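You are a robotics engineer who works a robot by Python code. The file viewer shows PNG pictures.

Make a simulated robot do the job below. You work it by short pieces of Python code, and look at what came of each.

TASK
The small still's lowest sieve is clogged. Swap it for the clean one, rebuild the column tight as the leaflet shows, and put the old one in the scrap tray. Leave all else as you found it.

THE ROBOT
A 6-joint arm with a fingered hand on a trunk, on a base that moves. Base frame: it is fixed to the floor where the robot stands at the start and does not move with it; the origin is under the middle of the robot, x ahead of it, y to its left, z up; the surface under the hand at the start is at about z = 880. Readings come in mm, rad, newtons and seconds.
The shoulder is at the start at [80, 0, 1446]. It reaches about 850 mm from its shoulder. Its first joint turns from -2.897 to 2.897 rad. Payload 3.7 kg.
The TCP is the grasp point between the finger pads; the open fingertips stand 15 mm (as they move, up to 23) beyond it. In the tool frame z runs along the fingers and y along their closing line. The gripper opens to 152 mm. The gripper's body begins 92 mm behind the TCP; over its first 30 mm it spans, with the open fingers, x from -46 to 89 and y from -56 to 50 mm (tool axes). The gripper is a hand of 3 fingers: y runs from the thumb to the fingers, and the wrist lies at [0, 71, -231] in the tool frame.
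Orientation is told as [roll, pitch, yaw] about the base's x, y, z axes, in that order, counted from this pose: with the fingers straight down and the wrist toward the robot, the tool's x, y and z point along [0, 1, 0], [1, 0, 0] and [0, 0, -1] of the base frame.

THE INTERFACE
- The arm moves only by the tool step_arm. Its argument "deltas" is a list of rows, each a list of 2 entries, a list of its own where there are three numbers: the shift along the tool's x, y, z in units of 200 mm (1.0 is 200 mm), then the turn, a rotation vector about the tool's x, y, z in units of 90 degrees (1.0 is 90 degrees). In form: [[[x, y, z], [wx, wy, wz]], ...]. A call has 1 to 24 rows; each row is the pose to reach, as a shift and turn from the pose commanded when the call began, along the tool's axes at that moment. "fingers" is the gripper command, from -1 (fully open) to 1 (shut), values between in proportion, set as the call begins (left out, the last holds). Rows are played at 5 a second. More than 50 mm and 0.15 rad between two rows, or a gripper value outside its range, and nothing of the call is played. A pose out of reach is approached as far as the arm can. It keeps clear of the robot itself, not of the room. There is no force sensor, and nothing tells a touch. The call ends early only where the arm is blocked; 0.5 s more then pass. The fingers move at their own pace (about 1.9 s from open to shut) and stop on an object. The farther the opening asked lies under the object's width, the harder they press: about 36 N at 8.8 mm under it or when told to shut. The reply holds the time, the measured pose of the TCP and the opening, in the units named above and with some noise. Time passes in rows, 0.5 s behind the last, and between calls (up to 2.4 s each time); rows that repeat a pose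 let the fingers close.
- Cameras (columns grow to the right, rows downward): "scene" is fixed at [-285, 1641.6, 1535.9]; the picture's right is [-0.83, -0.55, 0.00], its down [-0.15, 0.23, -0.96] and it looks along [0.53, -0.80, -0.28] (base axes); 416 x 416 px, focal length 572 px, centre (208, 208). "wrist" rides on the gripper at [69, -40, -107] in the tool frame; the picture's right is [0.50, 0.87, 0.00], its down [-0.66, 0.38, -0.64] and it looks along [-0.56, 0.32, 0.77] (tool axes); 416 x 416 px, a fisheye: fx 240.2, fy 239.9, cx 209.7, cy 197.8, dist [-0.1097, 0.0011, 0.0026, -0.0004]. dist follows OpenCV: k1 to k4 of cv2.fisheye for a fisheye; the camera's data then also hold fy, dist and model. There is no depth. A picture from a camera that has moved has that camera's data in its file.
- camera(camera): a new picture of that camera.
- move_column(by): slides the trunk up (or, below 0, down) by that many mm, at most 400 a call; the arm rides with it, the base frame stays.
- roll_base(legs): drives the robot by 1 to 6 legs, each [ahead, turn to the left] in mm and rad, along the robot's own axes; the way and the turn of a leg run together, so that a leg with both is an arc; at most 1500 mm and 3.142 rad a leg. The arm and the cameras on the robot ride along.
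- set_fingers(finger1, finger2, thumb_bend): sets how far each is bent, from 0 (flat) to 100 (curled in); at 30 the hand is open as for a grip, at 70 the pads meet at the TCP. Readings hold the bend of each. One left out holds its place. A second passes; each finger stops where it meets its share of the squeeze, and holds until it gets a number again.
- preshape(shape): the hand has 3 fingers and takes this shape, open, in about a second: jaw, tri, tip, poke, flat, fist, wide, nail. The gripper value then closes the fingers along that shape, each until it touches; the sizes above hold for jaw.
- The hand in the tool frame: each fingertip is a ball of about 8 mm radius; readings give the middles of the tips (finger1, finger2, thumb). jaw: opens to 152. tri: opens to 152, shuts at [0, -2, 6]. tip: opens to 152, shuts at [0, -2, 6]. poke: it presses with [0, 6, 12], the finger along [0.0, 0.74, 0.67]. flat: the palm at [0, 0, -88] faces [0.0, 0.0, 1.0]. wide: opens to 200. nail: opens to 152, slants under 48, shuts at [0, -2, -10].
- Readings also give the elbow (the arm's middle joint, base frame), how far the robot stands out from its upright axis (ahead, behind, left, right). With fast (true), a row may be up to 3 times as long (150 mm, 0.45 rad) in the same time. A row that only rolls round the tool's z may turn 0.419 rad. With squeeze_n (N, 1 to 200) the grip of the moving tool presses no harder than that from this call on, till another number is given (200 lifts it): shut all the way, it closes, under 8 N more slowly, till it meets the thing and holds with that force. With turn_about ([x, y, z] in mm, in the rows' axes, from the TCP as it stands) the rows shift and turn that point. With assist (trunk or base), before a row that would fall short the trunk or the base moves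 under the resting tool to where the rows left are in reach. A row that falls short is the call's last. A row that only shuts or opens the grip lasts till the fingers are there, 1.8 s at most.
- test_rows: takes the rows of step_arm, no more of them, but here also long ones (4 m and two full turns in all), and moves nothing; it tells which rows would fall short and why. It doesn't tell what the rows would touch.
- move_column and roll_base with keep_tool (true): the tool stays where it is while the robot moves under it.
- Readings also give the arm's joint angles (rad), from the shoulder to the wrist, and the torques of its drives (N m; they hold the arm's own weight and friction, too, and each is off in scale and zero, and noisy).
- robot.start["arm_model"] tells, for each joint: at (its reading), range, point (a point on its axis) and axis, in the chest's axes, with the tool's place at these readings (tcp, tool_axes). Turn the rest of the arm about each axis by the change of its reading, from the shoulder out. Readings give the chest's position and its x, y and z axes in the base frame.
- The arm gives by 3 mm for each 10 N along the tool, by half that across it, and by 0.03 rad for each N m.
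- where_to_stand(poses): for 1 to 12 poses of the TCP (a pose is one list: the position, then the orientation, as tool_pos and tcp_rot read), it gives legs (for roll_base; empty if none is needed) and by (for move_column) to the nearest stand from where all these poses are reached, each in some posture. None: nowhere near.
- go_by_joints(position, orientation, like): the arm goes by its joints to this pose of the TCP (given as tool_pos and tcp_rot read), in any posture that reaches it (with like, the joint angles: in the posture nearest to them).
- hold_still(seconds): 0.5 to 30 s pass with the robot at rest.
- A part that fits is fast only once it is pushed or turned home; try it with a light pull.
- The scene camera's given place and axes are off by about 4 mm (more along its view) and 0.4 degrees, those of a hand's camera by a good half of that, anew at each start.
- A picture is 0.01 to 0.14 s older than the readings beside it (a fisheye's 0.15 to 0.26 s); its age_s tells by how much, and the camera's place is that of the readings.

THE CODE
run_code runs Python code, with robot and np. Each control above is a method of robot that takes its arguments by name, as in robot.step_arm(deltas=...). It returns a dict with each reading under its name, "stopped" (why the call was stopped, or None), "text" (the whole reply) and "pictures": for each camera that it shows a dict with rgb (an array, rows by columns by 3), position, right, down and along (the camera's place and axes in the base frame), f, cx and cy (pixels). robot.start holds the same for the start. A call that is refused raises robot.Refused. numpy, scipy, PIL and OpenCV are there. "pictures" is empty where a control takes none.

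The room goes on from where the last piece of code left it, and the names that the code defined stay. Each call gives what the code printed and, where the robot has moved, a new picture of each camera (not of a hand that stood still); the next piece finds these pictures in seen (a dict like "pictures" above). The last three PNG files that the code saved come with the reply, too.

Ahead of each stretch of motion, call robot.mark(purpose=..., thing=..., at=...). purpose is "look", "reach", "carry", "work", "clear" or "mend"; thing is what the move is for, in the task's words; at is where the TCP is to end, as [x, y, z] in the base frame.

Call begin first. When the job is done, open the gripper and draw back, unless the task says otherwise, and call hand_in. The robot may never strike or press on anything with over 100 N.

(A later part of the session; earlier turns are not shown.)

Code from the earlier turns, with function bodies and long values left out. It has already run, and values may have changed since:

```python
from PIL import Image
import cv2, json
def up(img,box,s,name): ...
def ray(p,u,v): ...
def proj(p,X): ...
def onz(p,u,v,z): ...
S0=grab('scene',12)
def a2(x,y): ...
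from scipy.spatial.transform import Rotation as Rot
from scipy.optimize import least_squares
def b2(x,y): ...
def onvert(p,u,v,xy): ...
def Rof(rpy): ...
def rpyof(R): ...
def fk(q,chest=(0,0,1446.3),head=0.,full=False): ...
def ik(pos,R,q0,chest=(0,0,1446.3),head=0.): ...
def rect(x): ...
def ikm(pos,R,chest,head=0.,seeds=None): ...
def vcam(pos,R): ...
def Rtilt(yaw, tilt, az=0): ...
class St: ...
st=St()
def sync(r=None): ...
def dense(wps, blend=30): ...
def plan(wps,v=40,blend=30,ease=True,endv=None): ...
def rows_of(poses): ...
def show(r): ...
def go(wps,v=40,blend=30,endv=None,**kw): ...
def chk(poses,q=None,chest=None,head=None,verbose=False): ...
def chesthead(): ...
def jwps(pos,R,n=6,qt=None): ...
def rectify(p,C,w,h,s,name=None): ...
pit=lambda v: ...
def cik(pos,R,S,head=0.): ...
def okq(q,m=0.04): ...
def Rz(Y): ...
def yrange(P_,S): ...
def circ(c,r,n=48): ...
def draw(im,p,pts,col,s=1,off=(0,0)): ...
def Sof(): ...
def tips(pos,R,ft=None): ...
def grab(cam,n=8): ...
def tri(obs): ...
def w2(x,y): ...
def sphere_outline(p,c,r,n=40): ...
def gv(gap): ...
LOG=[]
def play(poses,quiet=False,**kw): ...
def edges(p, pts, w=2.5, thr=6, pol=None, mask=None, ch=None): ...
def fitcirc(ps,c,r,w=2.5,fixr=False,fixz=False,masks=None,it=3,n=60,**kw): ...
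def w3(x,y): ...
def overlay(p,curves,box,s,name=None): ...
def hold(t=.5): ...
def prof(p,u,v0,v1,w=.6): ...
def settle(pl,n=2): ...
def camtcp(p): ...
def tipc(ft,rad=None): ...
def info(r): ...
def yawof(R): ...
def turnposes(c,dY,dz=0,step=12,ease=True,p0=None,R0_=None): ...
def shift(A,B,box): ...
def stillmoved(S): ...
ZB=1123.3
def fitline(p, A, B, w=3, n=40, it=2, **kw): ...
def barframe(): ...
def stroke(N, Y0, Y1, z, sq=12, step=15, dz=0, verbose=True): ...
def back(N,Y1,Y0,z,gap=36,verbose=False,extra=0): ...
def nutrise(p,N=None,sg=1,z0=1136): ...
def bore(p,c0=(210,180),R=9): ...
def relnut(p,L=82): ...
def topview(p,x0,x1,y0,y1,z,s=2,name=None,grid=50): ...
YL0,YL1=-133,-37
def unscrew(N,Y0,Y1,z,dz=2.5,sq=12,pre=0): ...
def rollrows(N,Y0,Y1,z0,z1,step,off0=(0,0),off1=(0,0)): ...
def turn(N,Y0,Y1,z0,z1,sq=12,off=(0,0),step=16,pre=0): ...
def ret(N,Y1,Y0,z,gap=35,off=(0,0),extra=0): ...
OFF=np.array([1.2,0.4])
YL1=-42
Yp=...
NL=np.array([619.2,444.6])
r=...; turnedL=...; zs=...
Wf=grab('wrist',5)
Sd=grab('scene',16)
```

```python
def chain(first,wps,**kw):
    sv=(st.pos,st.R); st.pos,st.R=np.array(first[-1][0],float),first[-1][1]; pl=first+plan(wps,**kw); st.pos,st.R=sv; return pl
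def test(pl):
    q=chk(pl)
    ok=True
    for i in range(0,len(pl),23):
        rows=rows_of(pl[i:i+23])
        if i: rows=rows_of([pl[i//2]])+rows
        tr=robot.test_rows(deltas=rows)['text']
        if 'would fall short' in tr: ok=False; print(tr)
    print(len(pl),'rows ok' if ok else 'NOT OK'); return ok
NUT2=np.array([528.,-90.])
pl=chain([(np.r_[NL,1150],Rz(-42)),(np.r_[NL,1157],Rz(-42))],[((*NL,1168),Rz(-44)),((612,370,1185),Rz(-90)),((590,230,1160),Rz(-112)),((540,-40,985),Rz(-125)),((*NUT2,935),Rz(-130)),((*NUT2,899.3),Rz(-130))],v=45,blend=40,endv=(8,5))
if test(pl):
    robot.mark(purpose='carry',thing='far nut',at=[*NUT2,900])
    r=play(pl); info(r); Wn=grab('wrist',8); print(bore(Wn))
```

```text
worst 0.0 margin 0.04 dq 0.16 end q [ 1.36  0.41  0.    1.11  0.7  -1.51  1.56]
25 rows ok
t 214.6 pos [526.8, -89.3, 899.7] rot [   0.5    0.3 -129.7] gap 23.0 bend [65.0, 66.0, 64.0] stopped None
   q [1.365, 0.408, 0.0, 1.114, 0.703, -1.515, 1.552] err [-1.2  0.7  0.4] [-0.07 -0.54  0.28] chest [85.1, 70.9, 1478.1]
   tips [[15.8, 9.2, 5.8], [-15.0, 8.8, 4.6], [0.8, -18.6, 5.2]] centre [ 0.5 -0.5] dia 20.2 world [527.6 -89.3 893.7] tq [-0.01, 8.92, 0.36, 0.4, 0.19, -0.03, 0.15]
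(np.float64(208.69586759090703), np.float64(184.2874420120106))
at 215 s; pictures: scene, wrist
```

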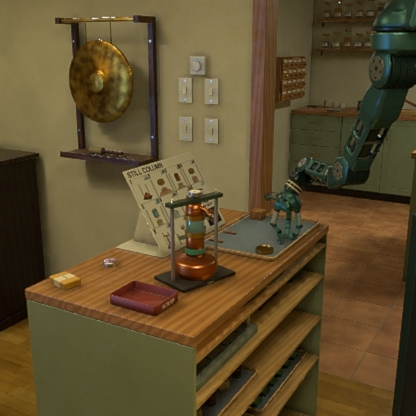

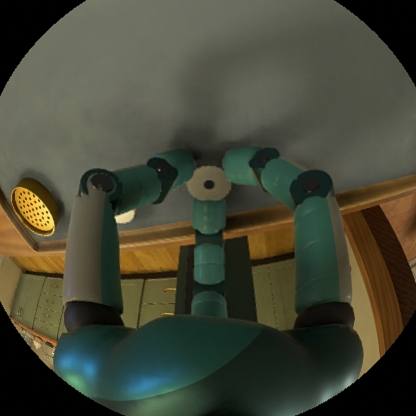

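```python
NR=np.array([579.0,285.8]); M_=(NR+NL)/2; u,n=barframe(); AZ=np.degrees(np.arctan2(u[1],u[0])); YB=AZ-90-120; print(M_,AZ,YB)
PB=np.r_[M_,0]-12*u+7.3*n; print(PB)
robot.mark(purpose='clear',thing='far nut',at=[*NUT2,925])
r=play([(np.r_[NUT2,899.8],Rz(-130))]+[(np.r_[NUT2,z],Rz(-130)) for z in (902,910,925)],fingers=gv(44))
Wn4=grab('wrist',6)
pl=plan([((535,-70,985),Rz(-132)),((585,200,1170),Rz(-138)),(PB+[0,-15,1178],Rz(YB)),(PB+[0,0,1160],Rz(YB))],v=45,blend=40)
if test(pl):
    robot.mark(purpose='reach',thing='bar',at=(PB+[0,0,1124]).tolist())
    r=play(settle(pl,2),fingers=gv(72)); WB=grab('wrist',10); SB_=grab('scene',24); stillmoved(SB_)
    up(WB['rgb'],(40,50,380,230),3.6,'a.png'); up(SB_['rgb'],(160,160,240,220),14,'b.png')
```

```text
[599.1 365.2] 75.79409229741819 -134.2059077025818
[603.232 351.775   0.   ]
t 216.7 pos [527.6, -90.1, 923.0] rot [   0.2    0.2 -129.7] gap 44.1 bend [60.0, 59.0, 58.0] stopped None
   q [1.367, 0.398, 0.0, 1.222, 0.702, -1.592, 1.614] err [-0.4 -0.1 -2. ] [ 0.03 -0.32  0.34] chest [86.2, 71.8, 1477.2]
worst 0.0 margin 0.1 dq 0.15 end q [ 0.28  0.65  0.    1.71  0.25 -1.7   2.87]
15 rows ok
t 220.1 pos [602.7, 351.4, 1159.4] rot [   0.     0.1 -134. ] gap 72.1 bend [51.0, 51.0, 51.0] stopped None
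   q [0.281, 0.654, 0.0, 1.707, 0.25, -1.696, 2.868] err [-0.5 -0.4 -0.6] [ 0.04 -0.04  0.25] chest [86.2, 71.6, 1477.2]
still shift px: baseL [ 0.01 -0.02] baseR [-0.05  0.01] baseF [-0.05  0.02]
at 220 s; pictures: scene, wrist, a.png, b.png
```

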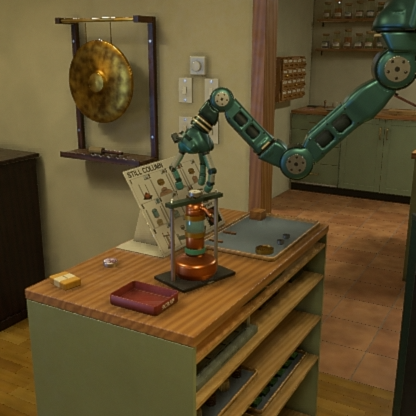

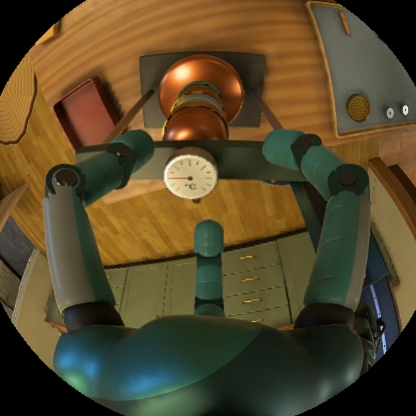

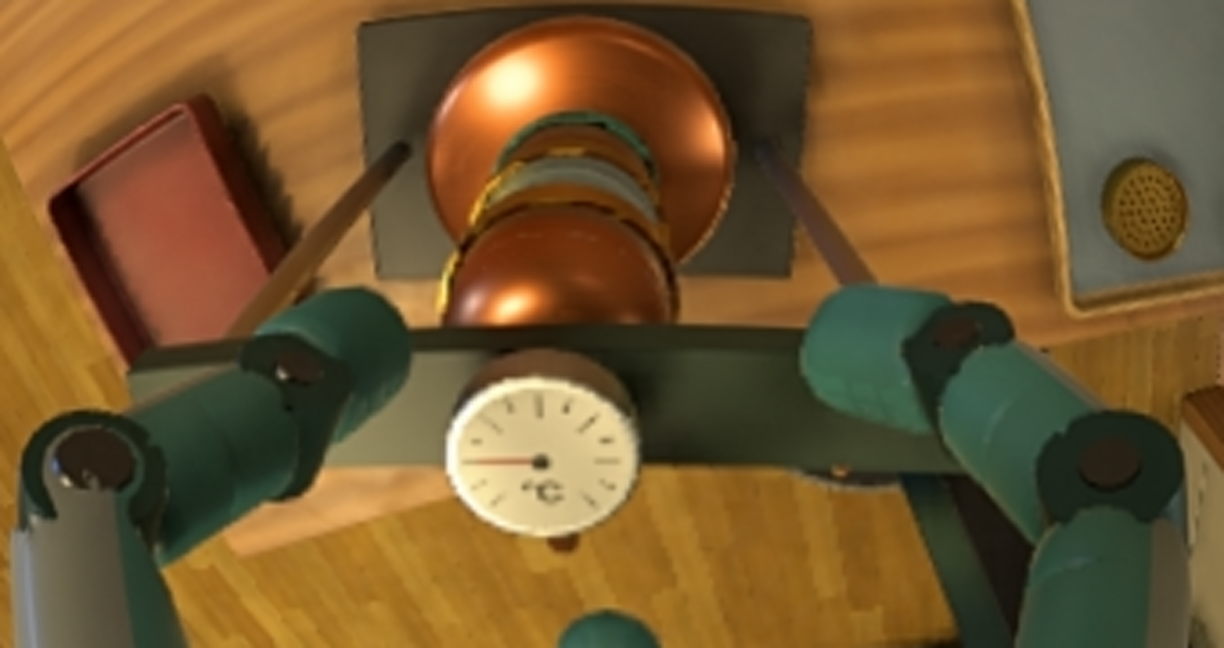

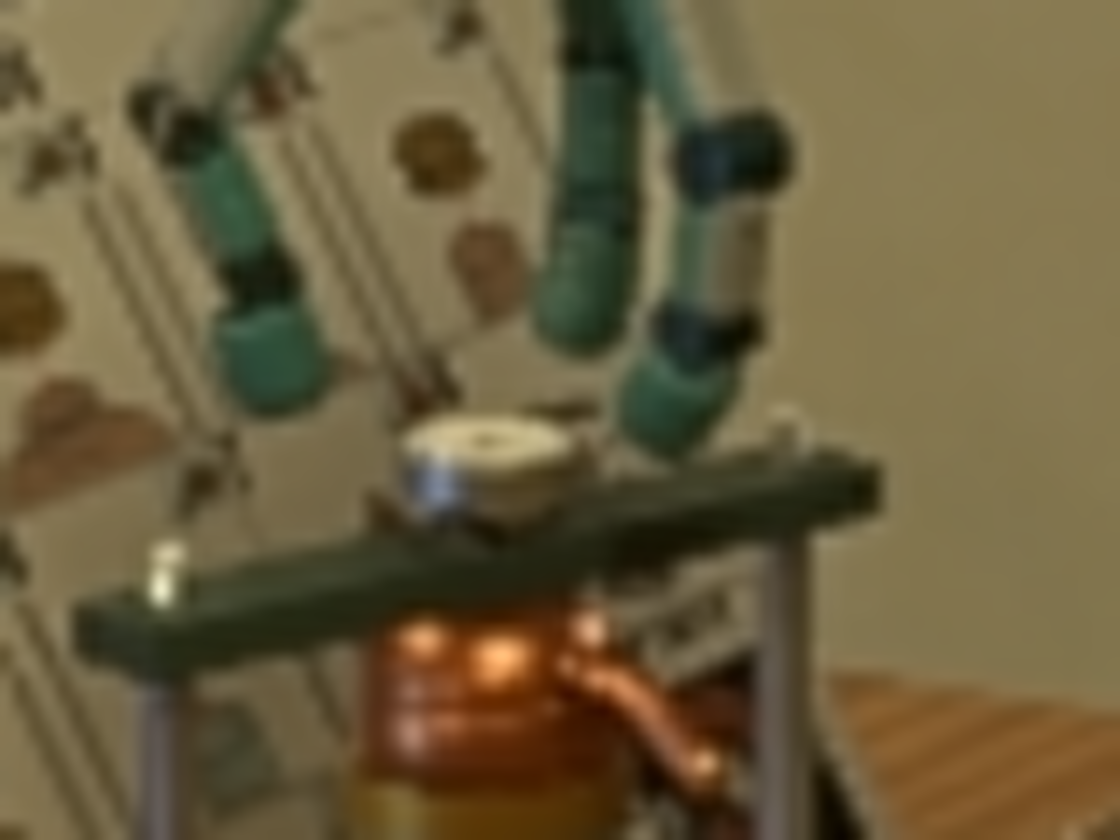

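```python
def barfit(p,M,u,zb,a0=(-50,-30),a1=(-60,40),hw=14.5,th=11,draw_=None):
    n=np.array([u[1],-u[0],0]); o=np.r_[M[:2],zb]; out=[]
    for off,dz,a in [(hw,0,a0),(hw,-th,a1),(-hw,0,a0)]:
        A,B,e,k=fitline(p,o+n*off+[0,0,dz]+u*a[0],o+n*off+[0,0,dz]+u*a[1],w=3,thr=5); out.append((A,B))
        print('  off',round((A-o)@n,2),round((B-o)@n,2),round(e,2),k)
    return out
L=barfit(WB,M_,u,ZB,a0=(-52,-22),a1=(-50,45))
print(camtcp(WB)[0])
for z in (1139,1142,1145): print(fitcirc([WB],(*M_,z),17,fixz=True,w=4,thr=20))
d=fitcirc([WB],(*M_,1142),17,fixz=True,w=4,thr=20)[0]
overlay(WB,[np.linspace(a,b,20) for a,b in L]+[circ(d[:3],d[3]),circ(d[:3]-[0,0,10],d[3])],(130,120,290,215),7,'a.png')
```

```text
off 12.28 12.77 0.21 27
  off 12.75 12.67 0.1 33
  off -14.81 -14.15 0.11 39
[ 604.265  351.094 1159.99 ]
(array([ 597.125,  366.658, 1139.   ,   17.592]), 0.2, 60)
(array([ 599.09 ,  365.849, 1142.   ,   17.18 ]), 0.2, 60)
(array([ 601.065,  365.032, 1145.   ,   16.77 ]), 0.2, 60)
at 220 s; pictures: a.png
```

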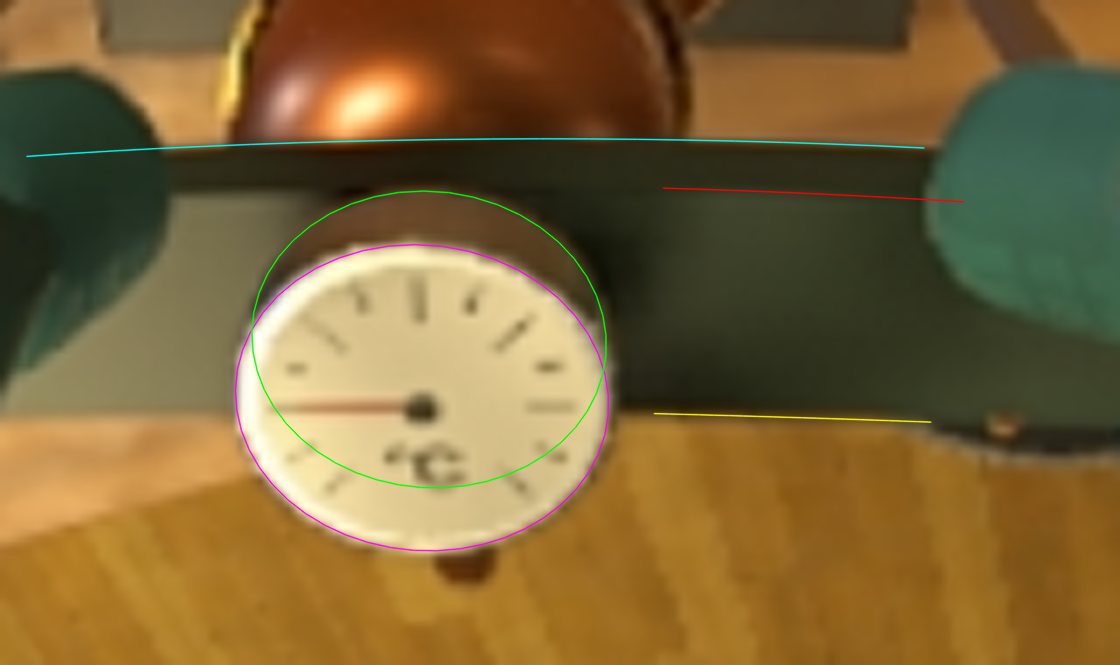

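```python
PB=np.r_[M_,0]-12*u+7.0*n
r=play(plan([(PB+[0,0,1124.5],Rz(YB))],v=14),fingers=gv(66))
WB1=grab('wrist',8)
r=play([(st.pos,st.R)]*2,fingers=1,squeeze_n=18); info(r)
WB2=grab('wrist',10); SB2=grab('scene',24)
up(WB2['rgb'],(20,70,400,270),3.3,'a.png'); up(SB2['rgb'],(160,160,240,220),14,'b.png')
```

```text
t 221.6 pos [603.2, 352.2, 1124.3] rot [   0.     0.1 -133.8] gap 64.9 bend [53.0, 53.0, 53.0] stopped None
   q [0.279, 0.595, 0.0, 1.67, 0.248, -1.6, 2.845] err [ 0.3  0.4 -0.2] [ 0.04 -0.04  0.36] chest [86.3, 71.9, 1477.2]
t 223.3 pos [604.7, 350.5, 1123.8] rot [   0.     0.2 -134. ] gap 27.5 bend [61.0, 58.0, 65.0] stopped None
   q [0.281, 0.595, 0.0, 1.669, 0.248, -1.599, 2.845] err [ 1.8 -1.3 -0.7] [ 0.12 -0.12  0.25] chest [85.9, 71.7, 1476.5]
   tips [[20.3, 11.8, 6.4], [-25.9, 14.6, 6.6], [-0.5, -20.9, 8.3]] centre [-3.4  3.9] dia 33.9 world [ 599.6  350.  1117.8] tq [0.76, 12.31, -0.32, 0.8, 0.19, -0.25, 0.18]
at 223 s; pictures: scene, wrist, a.png, b.png
```

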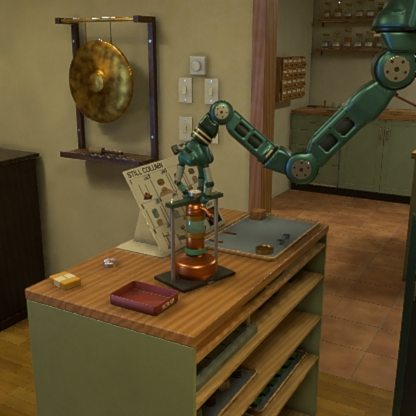

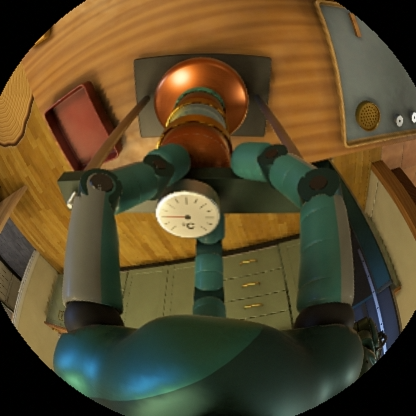

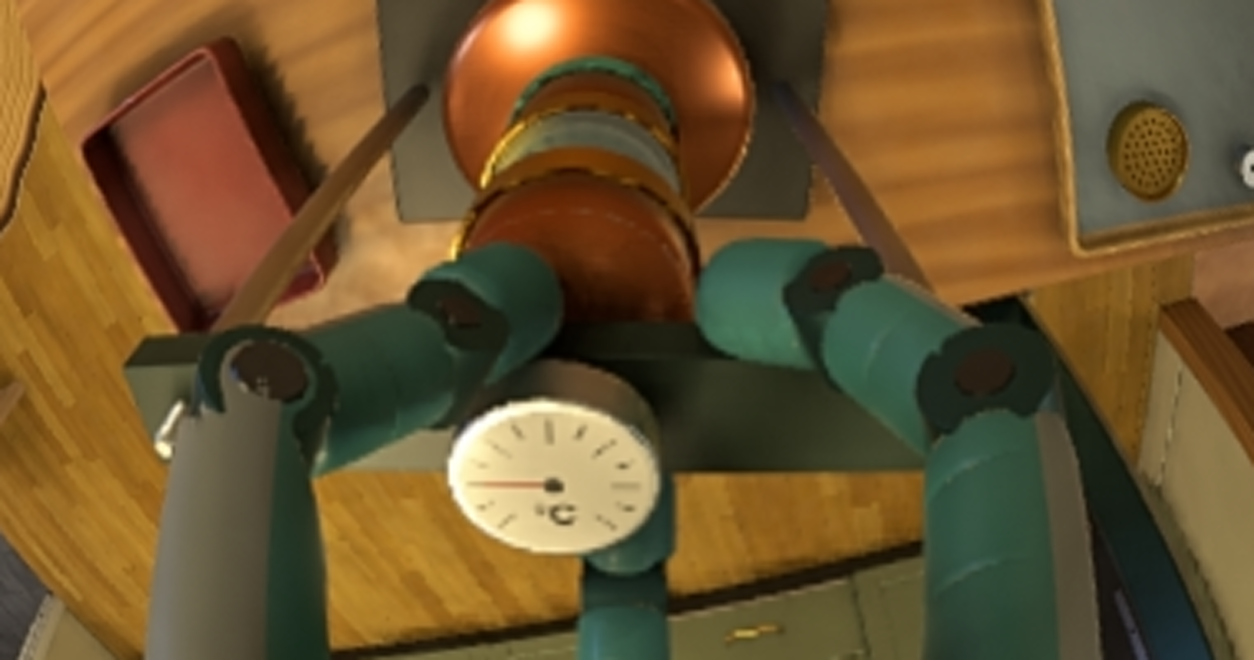

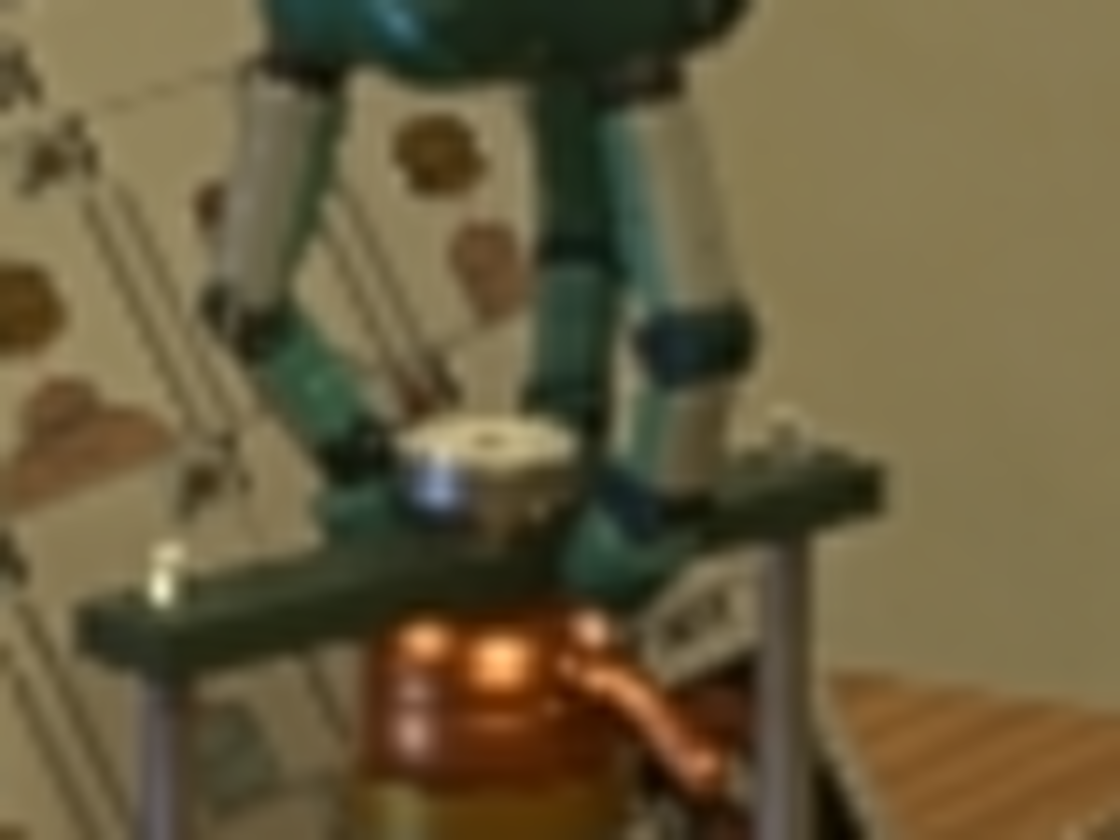

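```python
robot.mark(purpose='carry',thing='bar with gauge',at=[716,20,905])
p=st.pos.copy()+[0.8,-0.6,0]
r=play([(p+[0,0,dz],Rz(YB)) for dz in (1.5,4,8,13,18,23,28,31)]); info(r)
WB3=grab('wrist',10); SB3=grab('scene',24); stillmoved(SB3)
up(WB3['rgb'],(20,70,400,270),3.3,'a.png'); up(SB3['rgb'],(160,160,240,230),14,'b.png')
```

```text
t 225.4 pos [605.4, 352.7, 1151.2] rot [   0.1   -0.1 -134.1] gap 25.9 bend [69.0, 58.0, 65.0] stopped None
   q [0.281, 0.642, 0.0, 1.7, 0.248, -1.677, 2.864] err [ 1.7  1.5 -4.3] [-0.12 -0.04  0.13] chest [85.5, 72.2, 1477.8]
   tips [[11.8, 6.6, 3.2], [-26.1, 16.6, 7.2], [0.4, -13.2, 4.0]] centre [-8.8  5.3] dia 25.3 world [ 595.4  355.  1145.2] tq [1.55, 14.72, 0.87, 1.92, 0.03, 0.37, -0.01]
still shift px: baseL [-0.01 -0.  ] baseR [-0.04  0.  ] baseF [-0.04  0.02]
at 225 s; pictures: scene, wrist, a.png, b.png
```

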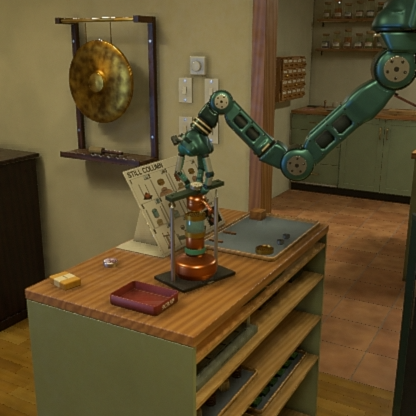

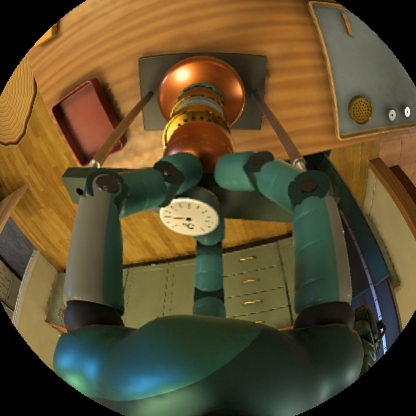

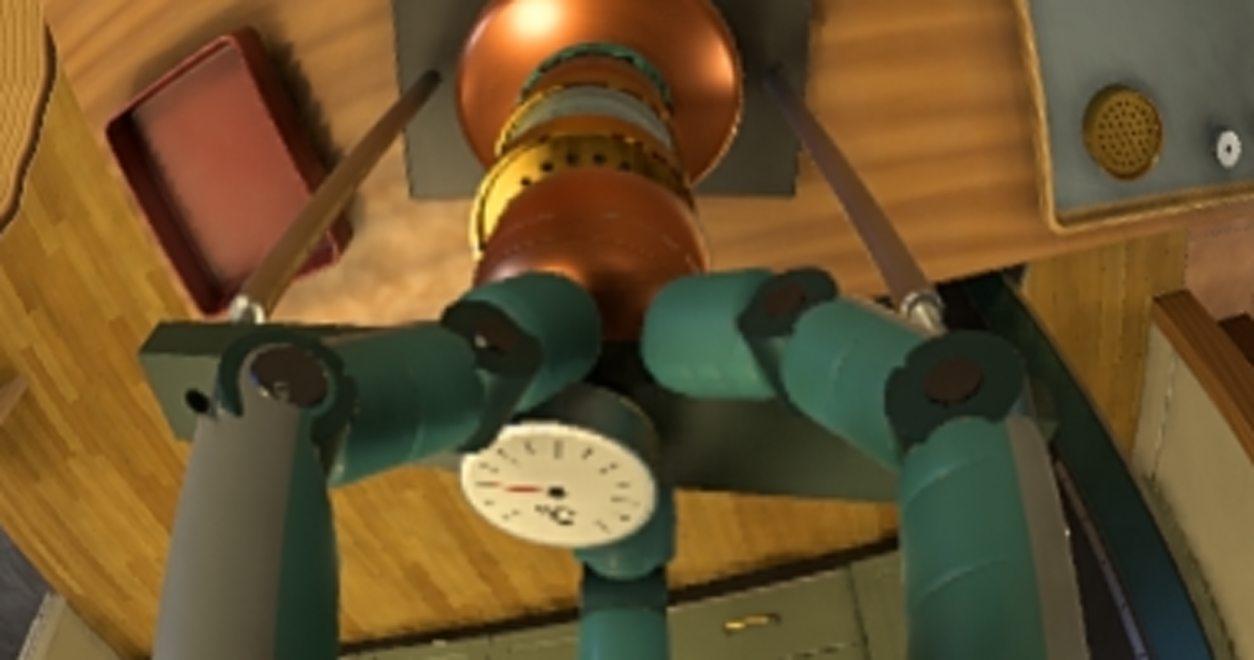

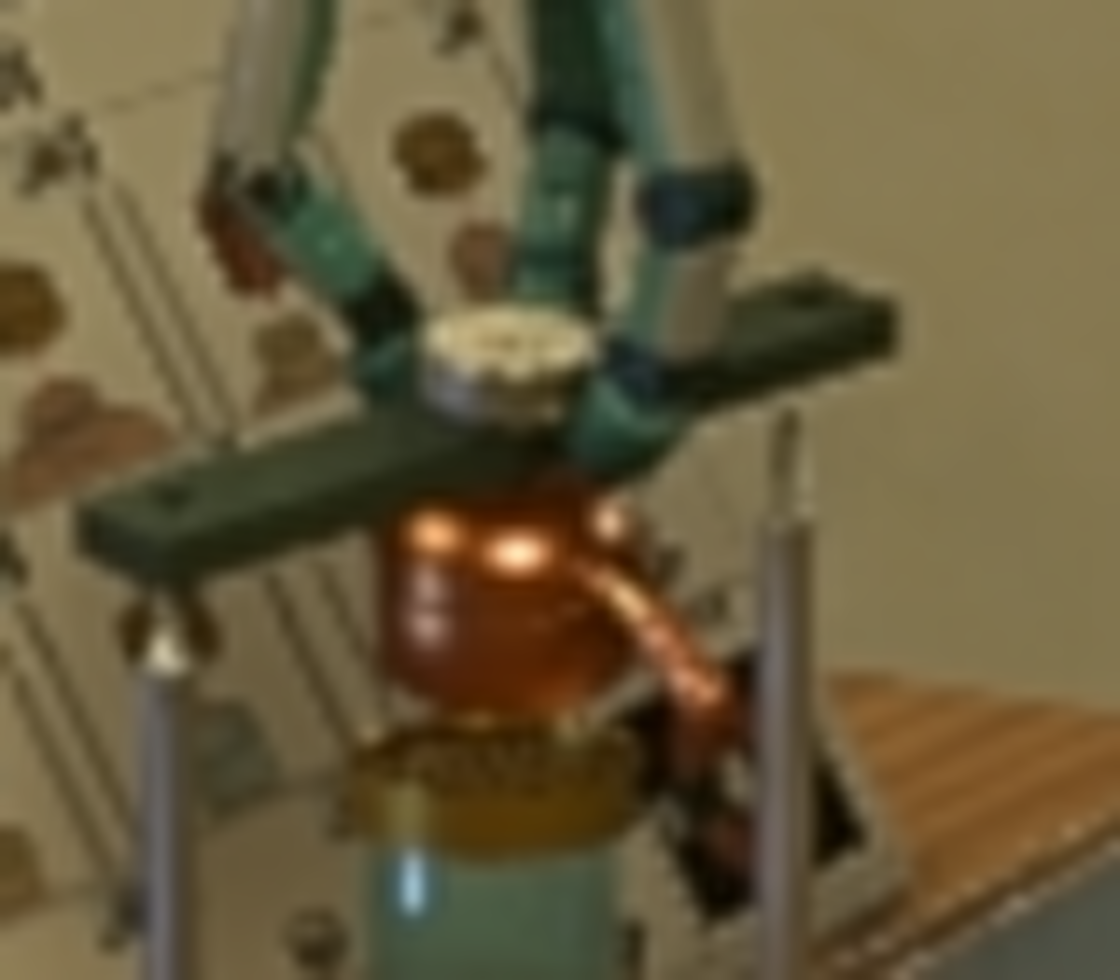

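```python
up(WB3['rgb'],(55,130,225,245),7,'a.png'); up(WB3['rgb'],(200,130,370,245),7,'b.png')
Image.fromarray(np.hstack([cv2.resize(S['rgb'][170:235,160:235],None,fx=9,fy=9,interpolation=cv2.INTER_CUBIC) for S in (SB_,SB3)])).save('c.png')
```

```text
at 225 s; pictures: a.png, b.png, c.png
```

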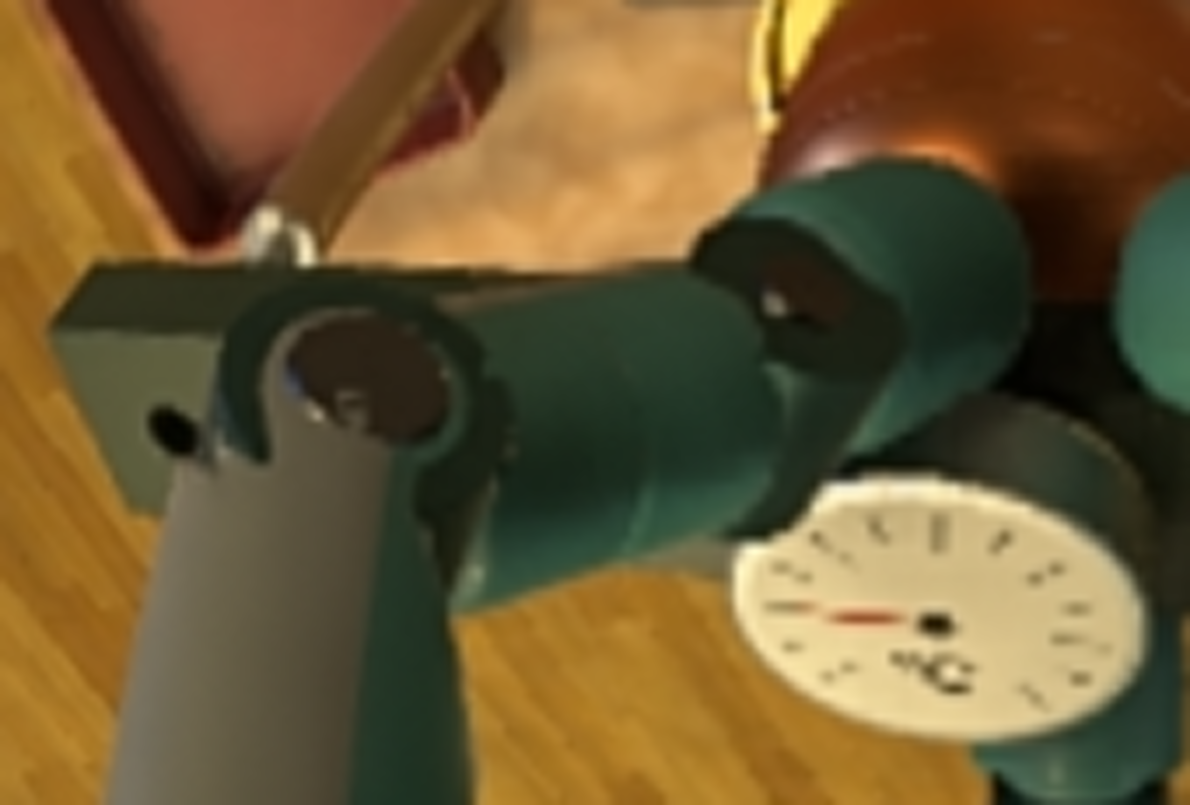

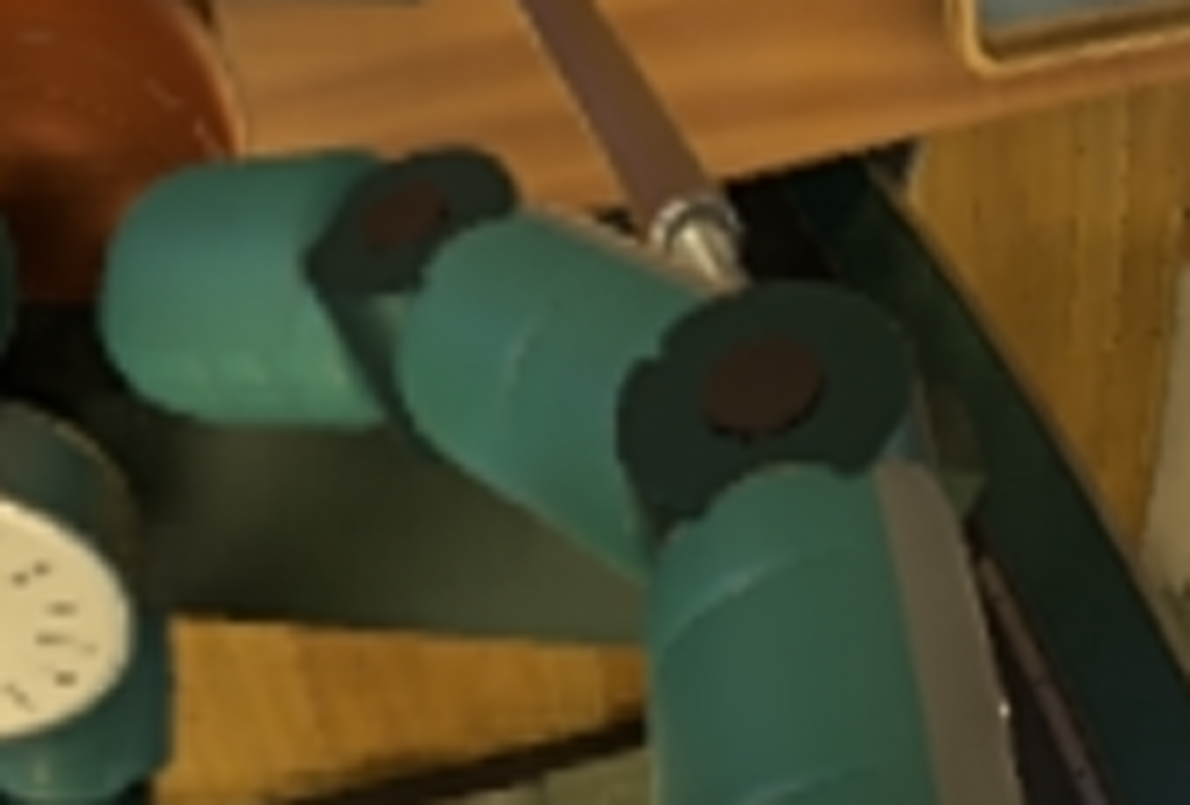

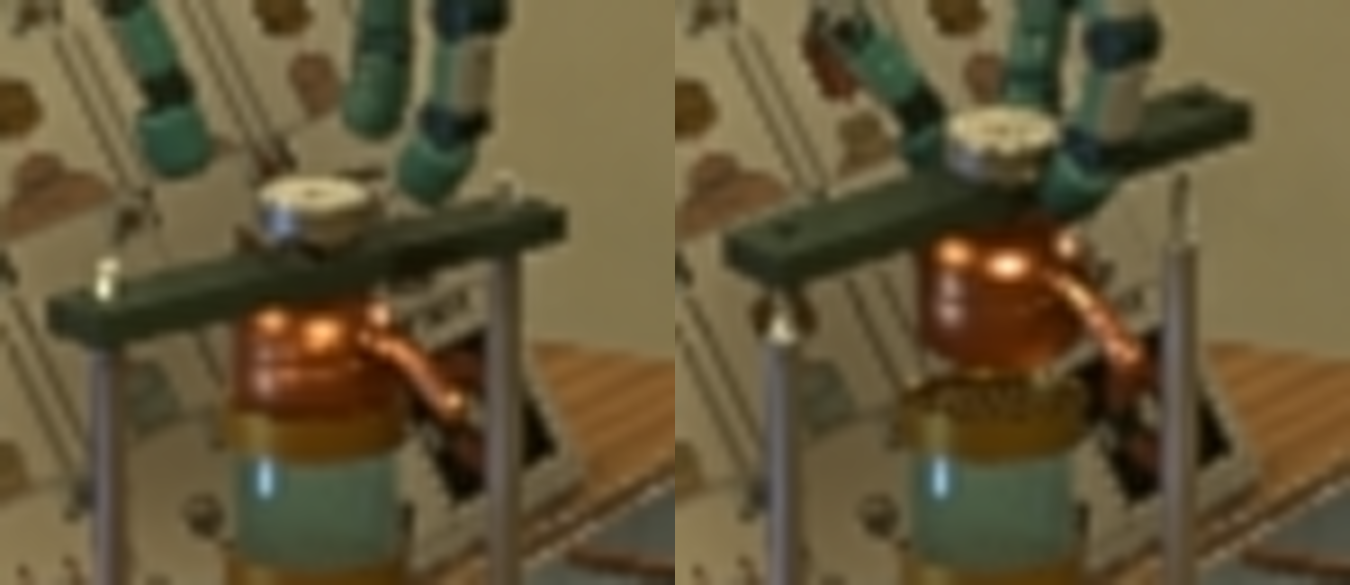

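```python
def px(o,s): return lambda x,y:(o[0]+(x+.5)/s-.5,o[1]+(y+.5)/s-.5)
pa=px((55,130),7); pb=px((200,130),7); pc=px((160,170),9); pd_=px((20,70),3.3)
# scene offset from the unlifted state
ZB=1124.5
for X,uv in [((*M_,1142.5),pc(314,193)),((*NL,ZB),pc(107,297)),((*NL,1134),pc(109,262)),((*NR,1134),pc(507,177)),((*NR,1112),pc(1184-675,247)),((*NL,1112),pc(779-675,337))]: print(np.array(uv)-proj(S0,X))
print('unlifted left end',[( (onz(WB2,*pd_(*q),z)-np.r_[M_,0])@np.array([u,n]).T ).round(1) for q,z in [((126,368),ZB),((146,336),ZB-11)]])
SOFF=np.array([-0.45,0.4])
FR=np.array([n,u,[0,0,1]]).T  # model axes: x=far, y=along (left), z=up
HW,HL,TH=13.5,96,11.3
obsW=[((HW,HL,0),pa(50,327)),((HW,HL,-TH),pa(97,264)),((-HW,HL,0),pa(133,511)),((0,82,0),pa(174,430)),((0,0,18.5),pa(935,623)),((HW,-HL,0),pb(985,480))]
obsS=[((0,82,0),pc(787-675,229)),((0,-82,0),pc(1193-675,103)),((0,0,18),pc(1003-675,131))]
def pose(x): return np.r_[M_,ZB]+x[:3],Rot.from_rotvec(FR@x[3:6]).as_matrix()@FR
def f(x):
    t,R=pose(x)
    return np.r_[np.concatenate([proj(WB3,t+R@np.array(X))-uv for X,uv in obsW]),np.concatenate([proj(S0,t+R@np.array(X))+SOFF-uv for X,uv in obsS])]
s=least_squares(f,[0,0,22,0,0,0]); print(s.x[:3],np.degrees(s.x[3:]),s.fun.round(1)); tA,RA=pose(s.x)
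def boxcurves(t,R):
    C=[]
    for z in (0,-TH):
        P_=np.array([(HW,HL,z),(-HW,HL,z),(-HW,-HL,z),(HW,-HL,z),(HW,HL,z)]); C.append(np.vstack([np.linspace(P_[i],P_[i+1],15) for i in range(4)]))
    C+= [circ((0,0,18),17),circ((0,0,-60),26),circ((0,0,-32),26),circ((0,82,-TH),3.3),circ((0,-82,-TH),3.3)]
    return [t+c@R.T for c in C]
for sg,N in((1,NL),(-1,NR)): print('hole bottom',(tA+RA@np.array([0,82*sg,-TH])).round(1),'stud',N)
print('head bottom',(tA+RA@np.array([0,0,-60])).round(1))
print('tips in bar frame',((tips(np.array(st.r['tool_pos']),Rof(st.r['tcp_rot']))-tA)@RA).round(1))
overlay(WB3,boxcurves(tA,RA),(50,90,360,260),4,'a.png'); overlay(SB3,boxcurves(tA,RA),(160,170,235,235),13,'b.png')
```

```text
[-0.919  1.582]
[-1.26   1.713]
[-0.978  1.202]
[-0.774  1.644]
[-0.52   2.077]
[-1.672  1.73 ]
unlifted left end [array([92. , 12.9]), array([92.4, 13.3])]
[-6.519  0.888 23.616] [-4.226 -0.578 -2.17 ] [ 0.4 -1.2  0.8 -1.  -1.4  0.4  1.1 -0.2 -1.   3.2 -0.3 -2.2  1.2  0.2  1.6  0.8  0.3 -2. ]
hole bottom [ 615.6  443.7 1130.8] stud [619.2 444.6]
hole bottom [ 569.4  286.8 1142.9] stud [579.  285.8]
head bottom [ 592.   361.7 1088.3]
tips in bar frame [[ 23.4 -20.5  -1.9]
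 [-14.8 -11.5  -4.8]
 [ 22.6   2.3  -1. ]]
at 225 s; pictures: a.png, b.png
```

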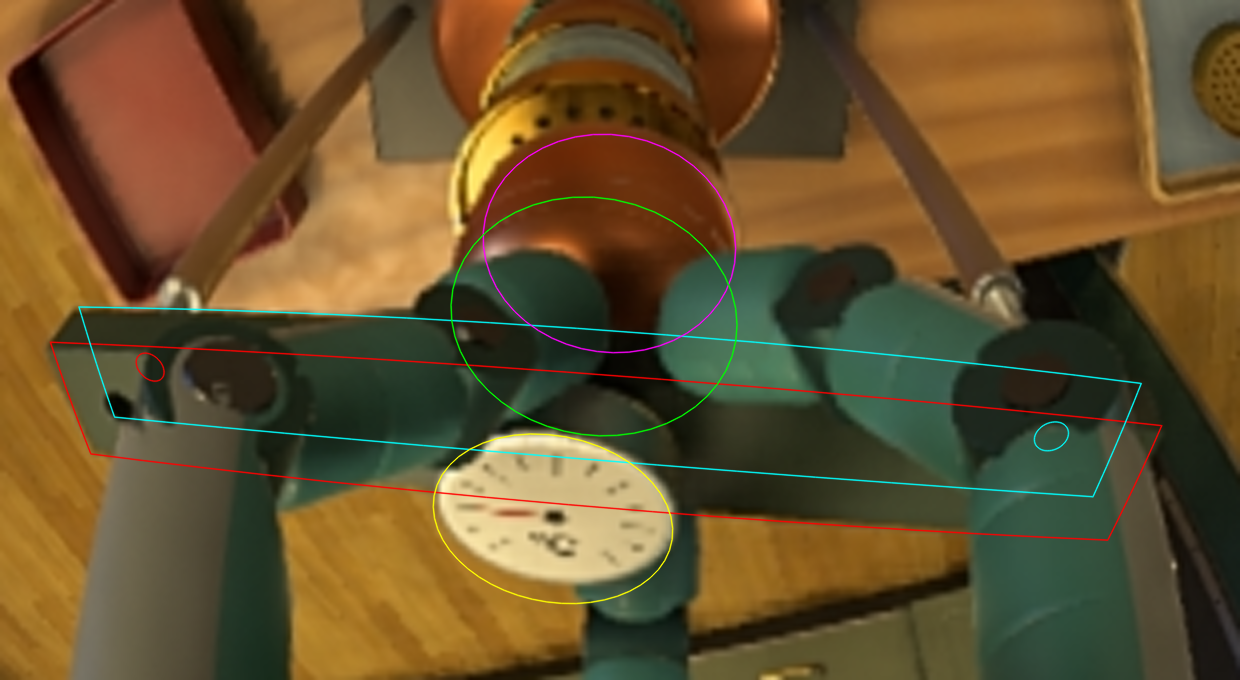

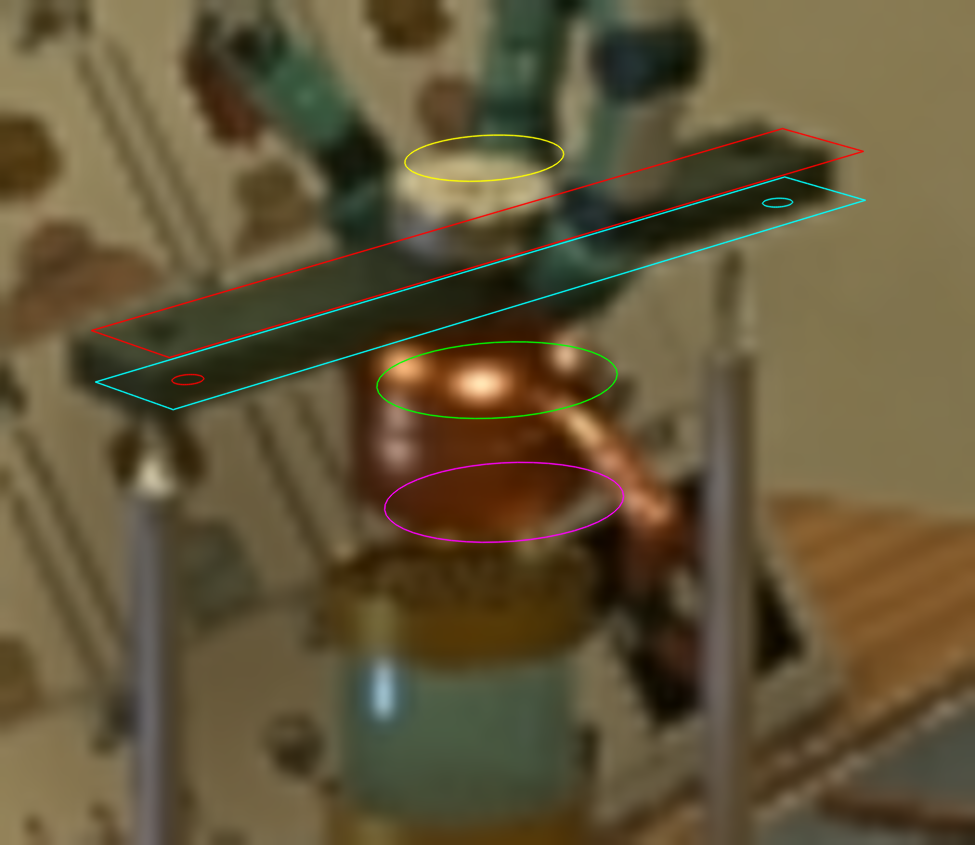

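```python
S0c=dict(S0); S0c['cx']=S0['cx']-1.0; S0c['cy']=S0['cy']+1.65
def sc(p):
    p=dict(p); p['cx']=S0c['cx']; p['cy']=S0c['cy']; return p
HW,HL,TH=13.3,92.5,11.0
obsW=[((HW,HL,0),pa(50,327)),((HW,HL,-TH),pa(97,264)),((-HW,HL,0),pa(133,511)),((0,82,0),pa(174,430)),((HW,-HL,0),pb(985,480))]
obsS=[((0,82,0),pc(787-675,229)),((0,-82,0),pc(1193-675,103))]
linesW=[((-HW,0),pb(200,618)),((-HW,0),pb(620,643)),((HW,-TH),pa(450,267)),((HW,-TH),pa(1070,300))]
def f(x):
    t,R=pose(x); o=[]
    for (a,z),uv in linesW:
        c=proj(WB3,t+np.linspace([a,-HL,z],[a,HL,z],400)@R.T); k=np.argmin(np.abs(c[:,0]-uv[0])); o.append(np.interp(uv[0],c[::-1,0],c[::-1,1])-uv[1])
    return np.r_[np.concatenate([proj(WB3,t+R@np.array(X))-uv for X,uv in obsW]),np.concatenate([proj(S0c,t+R@np.array(X))-uv for X,uv in obsS]),o]
s=least_squares(f,[0,0,22,0,0,0]); print(s.x[:3],np.degrees(s.x[3:]),s.fun.round(1)); tA,RA=pose(s.x)
for sg,N in((1,NL),(-1,NR)): print('hole bottom',(tA+RA@np.array([0,82*sg,-TH])).round(1),'stud',N)
print('head bottom',(tA+RA@np.array([0,0,-60])).round(1))
print('tips in bar frame',((tips(*camtcp(WB3))-tA)@RA).round(1))
def fitdisc(p,c,r,nrm=(0,0,1),w=4,it=4,n=60,mask=None,**kw):
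    nrm=np.array(nrm,float); x=np.r_[c,nrm[0]/nrm[2],nrm[1]/nrm[2]].astype(float)
    def cur(x):
        z=np.array([x[3],x[4],1]); z/=np.linalg.norm(z); e1=np.cross([0,1,0],z); e1/=np.linalg.norm(e1); e2=np.cross(z,e1)
        return x[:3]+circ((0,0,0),r,n)@np.array([e1,e2,z])
    for k in range(it):
        i,uv,nr,m=edges(p,cur(x),w if k==0 else 2,mask=mask,**kw)
        s=least_squares(lambda x:((proj(p,cur(x)[i])-uv)*nr).sum(1),x,loss='cauchy',f_scale=.3); x=s.x
    return x,np.median(np.abs(s.fun)),len(i),cur(x)
x,e,k,cv=fitdisc(WB3,tA+RA@[0,0,18],17.1,(-.25,.1,1),thr=20); print('dial',x[:3],'tilt far,left',np.degrees(np.arctan([x[3:]@n[:2],x[3:]@u[:2]])),e,k,'in bar frame',(x[:3]-tA)@RA)
x2,e,k,_=fitdisc(WB2,(*M_,1142),17.1,thr=20); print('dial at grip',x2[:3],np.degrees(np.arctan([x2[3:]@n[:2],x2[3:]@u[:2]])),e,k)
x2,e,k,_=fitdisc(WB,(*M_,1142),17.1,thr=20); print('dial before',x2[:3],np.degrees(np.arctan([x2[3:]@n[:2],x2[3:]@u[:2]])),e,k)
overlay(WB3,boxcurves(tA,RA)+[cv],(50,90,360,260),4,'a.png'); overlay(sc(SB3),boxcurves(tA,RA)+[cv],(160,170,235,235),13,'b.png')
```

```text
[-3.959  0.053 27.328] [-4.73  -7.065 -1.543] [ 0.2  0.6  0.3 -0.7  0.5 -0.2 -1.1  0.1  0.2 -0.4  0.2  0.1  0.3  0.3 -0.1  0.3  0.1  0.3]
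hole bottom [ 618.8  442.6 1134.3] stud [619.2 444.6]
hole bottom [ 573.6  285.5 1147.6] stud [579.  285.8]
head bottom [ 601.   358.6 1092.5]
tips in bar frame [[ 20.2 -21.8  -6.8]
 [-18.1 -12.5  -5.4]
 [ 19.6   1.   -5.7]]
dial [ 586.875  368.767 1159.726] tilt far,left [-11.582   2.985] 0.12527100196740887 42 in bar frame [-7.856  0.453  9.007]
dial at grip [ 599.503  365.679 1141.741] [-0.272  0.213] 0.17191867923899923 60
dial before [ 599.098  365.854 1141.937] [ 1.083 -0.398] 0.18063864557767287 60
at 225 s; pictures: a.png, b.png
```

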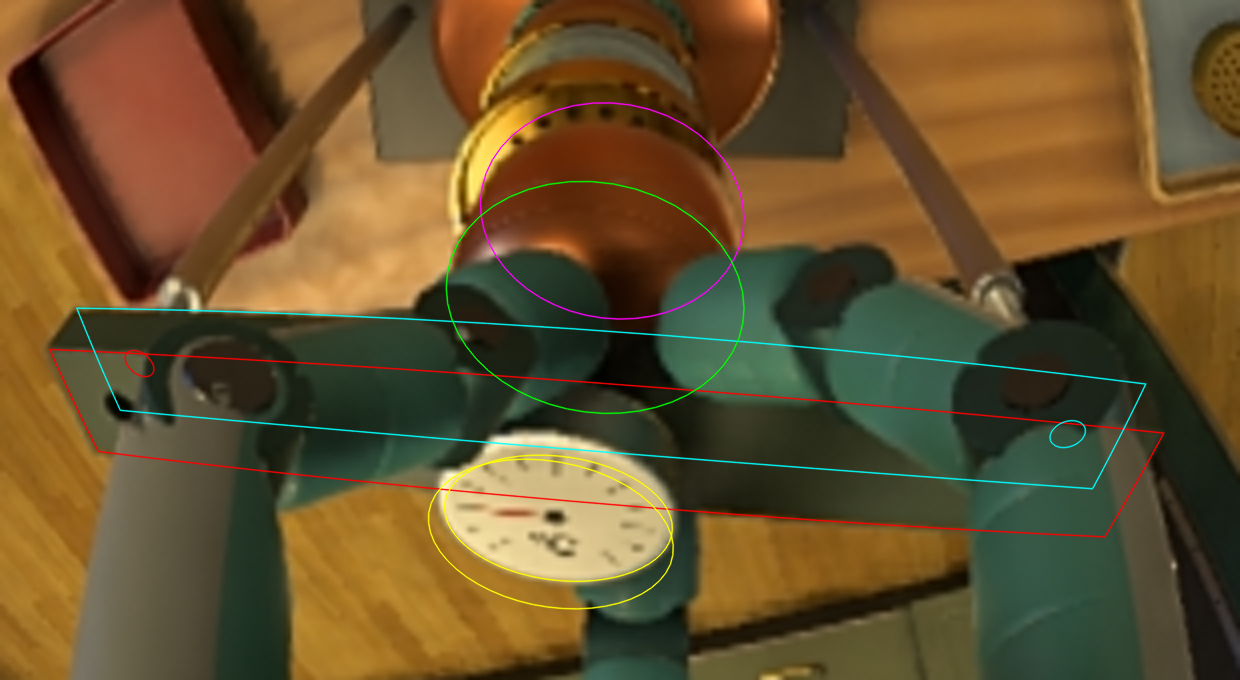

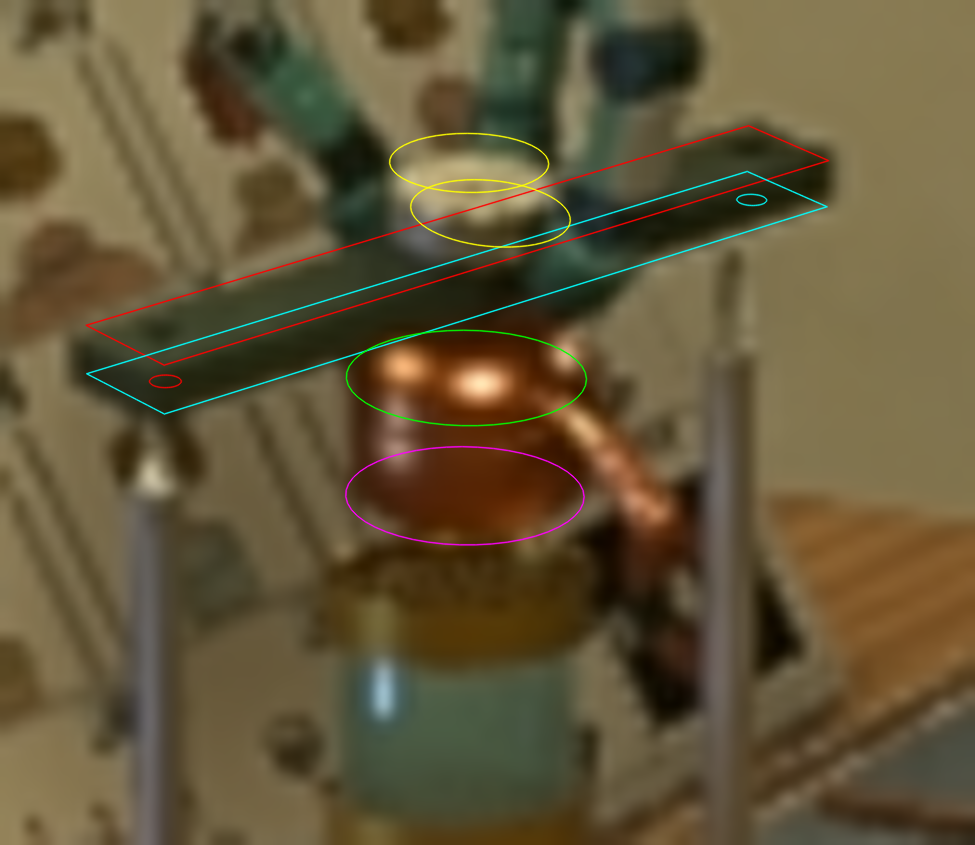

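```python
pT,RT=np.array(st.r['tool_pos']),Rof(st.r['tcp_rot']); pT=(pT+camtcp(WB3)[0])/2
tb=RT.T@(tA-pT); Rb=RT.T@RA; print(tb)
def barpose(c,az,roll=0,pitch=0):
    # tool pose that puts the bar's top centre at c, its axis at azimuth az
    a=np.radians(az); F=np.array([[np.sin(a),-np.cos(a),0],[np.cos(a),np.sin(a),0],[0,0,1]]).T
    Rt=F@Rot.from_rotvec(np.radians([pitch,roll,0])).as_matrix()@Rb.T; return np.array(c,float)-Rt@tb,Rt
pl=chain([(st.pos+[0,0,4],st.R),(st.pos+[0,0,10],st.R)],[barpose((600,362,1192),74,roll=-2),barpose((606,352,1214),72,roll=0)],v=14,blend=10)
ok=test(pl); print(pl[-1][0],np.degrees(rpyof(pl[-1][1])))
S,hd=Sof()
for c,az in [((630,280,1214),64),((645,195,1150),56),((645,195,945),56)]: print(cik(*barpose(c,az,roll=1),S,hd))
```

```text
[-16.552  -2.481   0.007]
worst 0.0 margin 0.03 dq 0.05 end q [ 0.38  0.78  0.    1.66  0.41 -1.8   2.97]
9 rows ok
[ 615.526  338.454 1211.574] [  -8.359    0.638 -136.363]
[ 0.541  0.78   0.     1.667  0.427 -1.821  2.974]
[ 0.716  0.659  0.     1.626  0.436 -1.684  2.882]
[ 0.716  0.501  0.     1.106  0.497 -1.073  2.576]
at 225 s; pictures: scene, wrist
```

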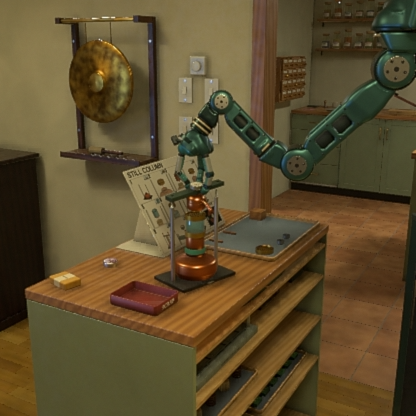

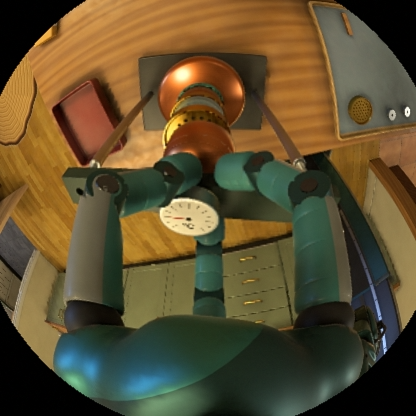

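```python
pl=chain([(st.pos+[0,0,4],st.R),(st.pos+[0,0,10],st.R)],[barpose((599,363,1190),76,roll=-2),barpose((602,358,1212),76,roll=0)],v=16,blend=10)
if test(pl):
    robot.mark(purpose='carry',thing='head with bar and gauge',at=[660,180,945])
    r=play(pl); info(r)
    WB4=grab('wrist',10); SB4=grab('scene',24); stillmoved(SB4)
    pT4,RT4=camtcp(WB4); t4=pT4+RT4@tb; R4=RT4@Rb
    overlay(WB4,boxcurves(t4,R4),(50,90,360,260),4,'a.png'); overlay(sc(SB4),boxcurves(t4,R4),(155,145,240,230),12,'b.png')
```

```text
worst 0.0 margin 0.08 dq 0.06 end q [ 0.38  0.79  0.    1.64  0.44 -1.81  2.93]
8 rows ok
t 227.5 pos [613.0, 345.5, 1208.7] rot [  -8.4    0.7 -132.4] gap 25.4 bend [68.0, 58.0, 66.0] stopped None
   q [0.374, 0.789, 0.0, 1.637, 0.442, -1.801, 2.927] err [ 0.6  0.3 -0.9] [0.08 0.01 0.01] chest [86.4, 70.7, 1477.4]
   tips [[11.8, 6.6, 3.2], [-26.1, 16.6, 7.2], [0.4, -13.2, 4.0]] centre [-8.8  5.3] dia 25.3 world [ 602.4  348.1 1204. ] tq [1.14, 16.54, 0.12, 1.81, 0.37, 0.86, 0.12]
still shift px: baseL [ 0.04 -0.03] baseR [-0.04  0.02] baseF [-0.06  0.01]
at 227 s; pictures: scene, wrist, a.png, b.png
```

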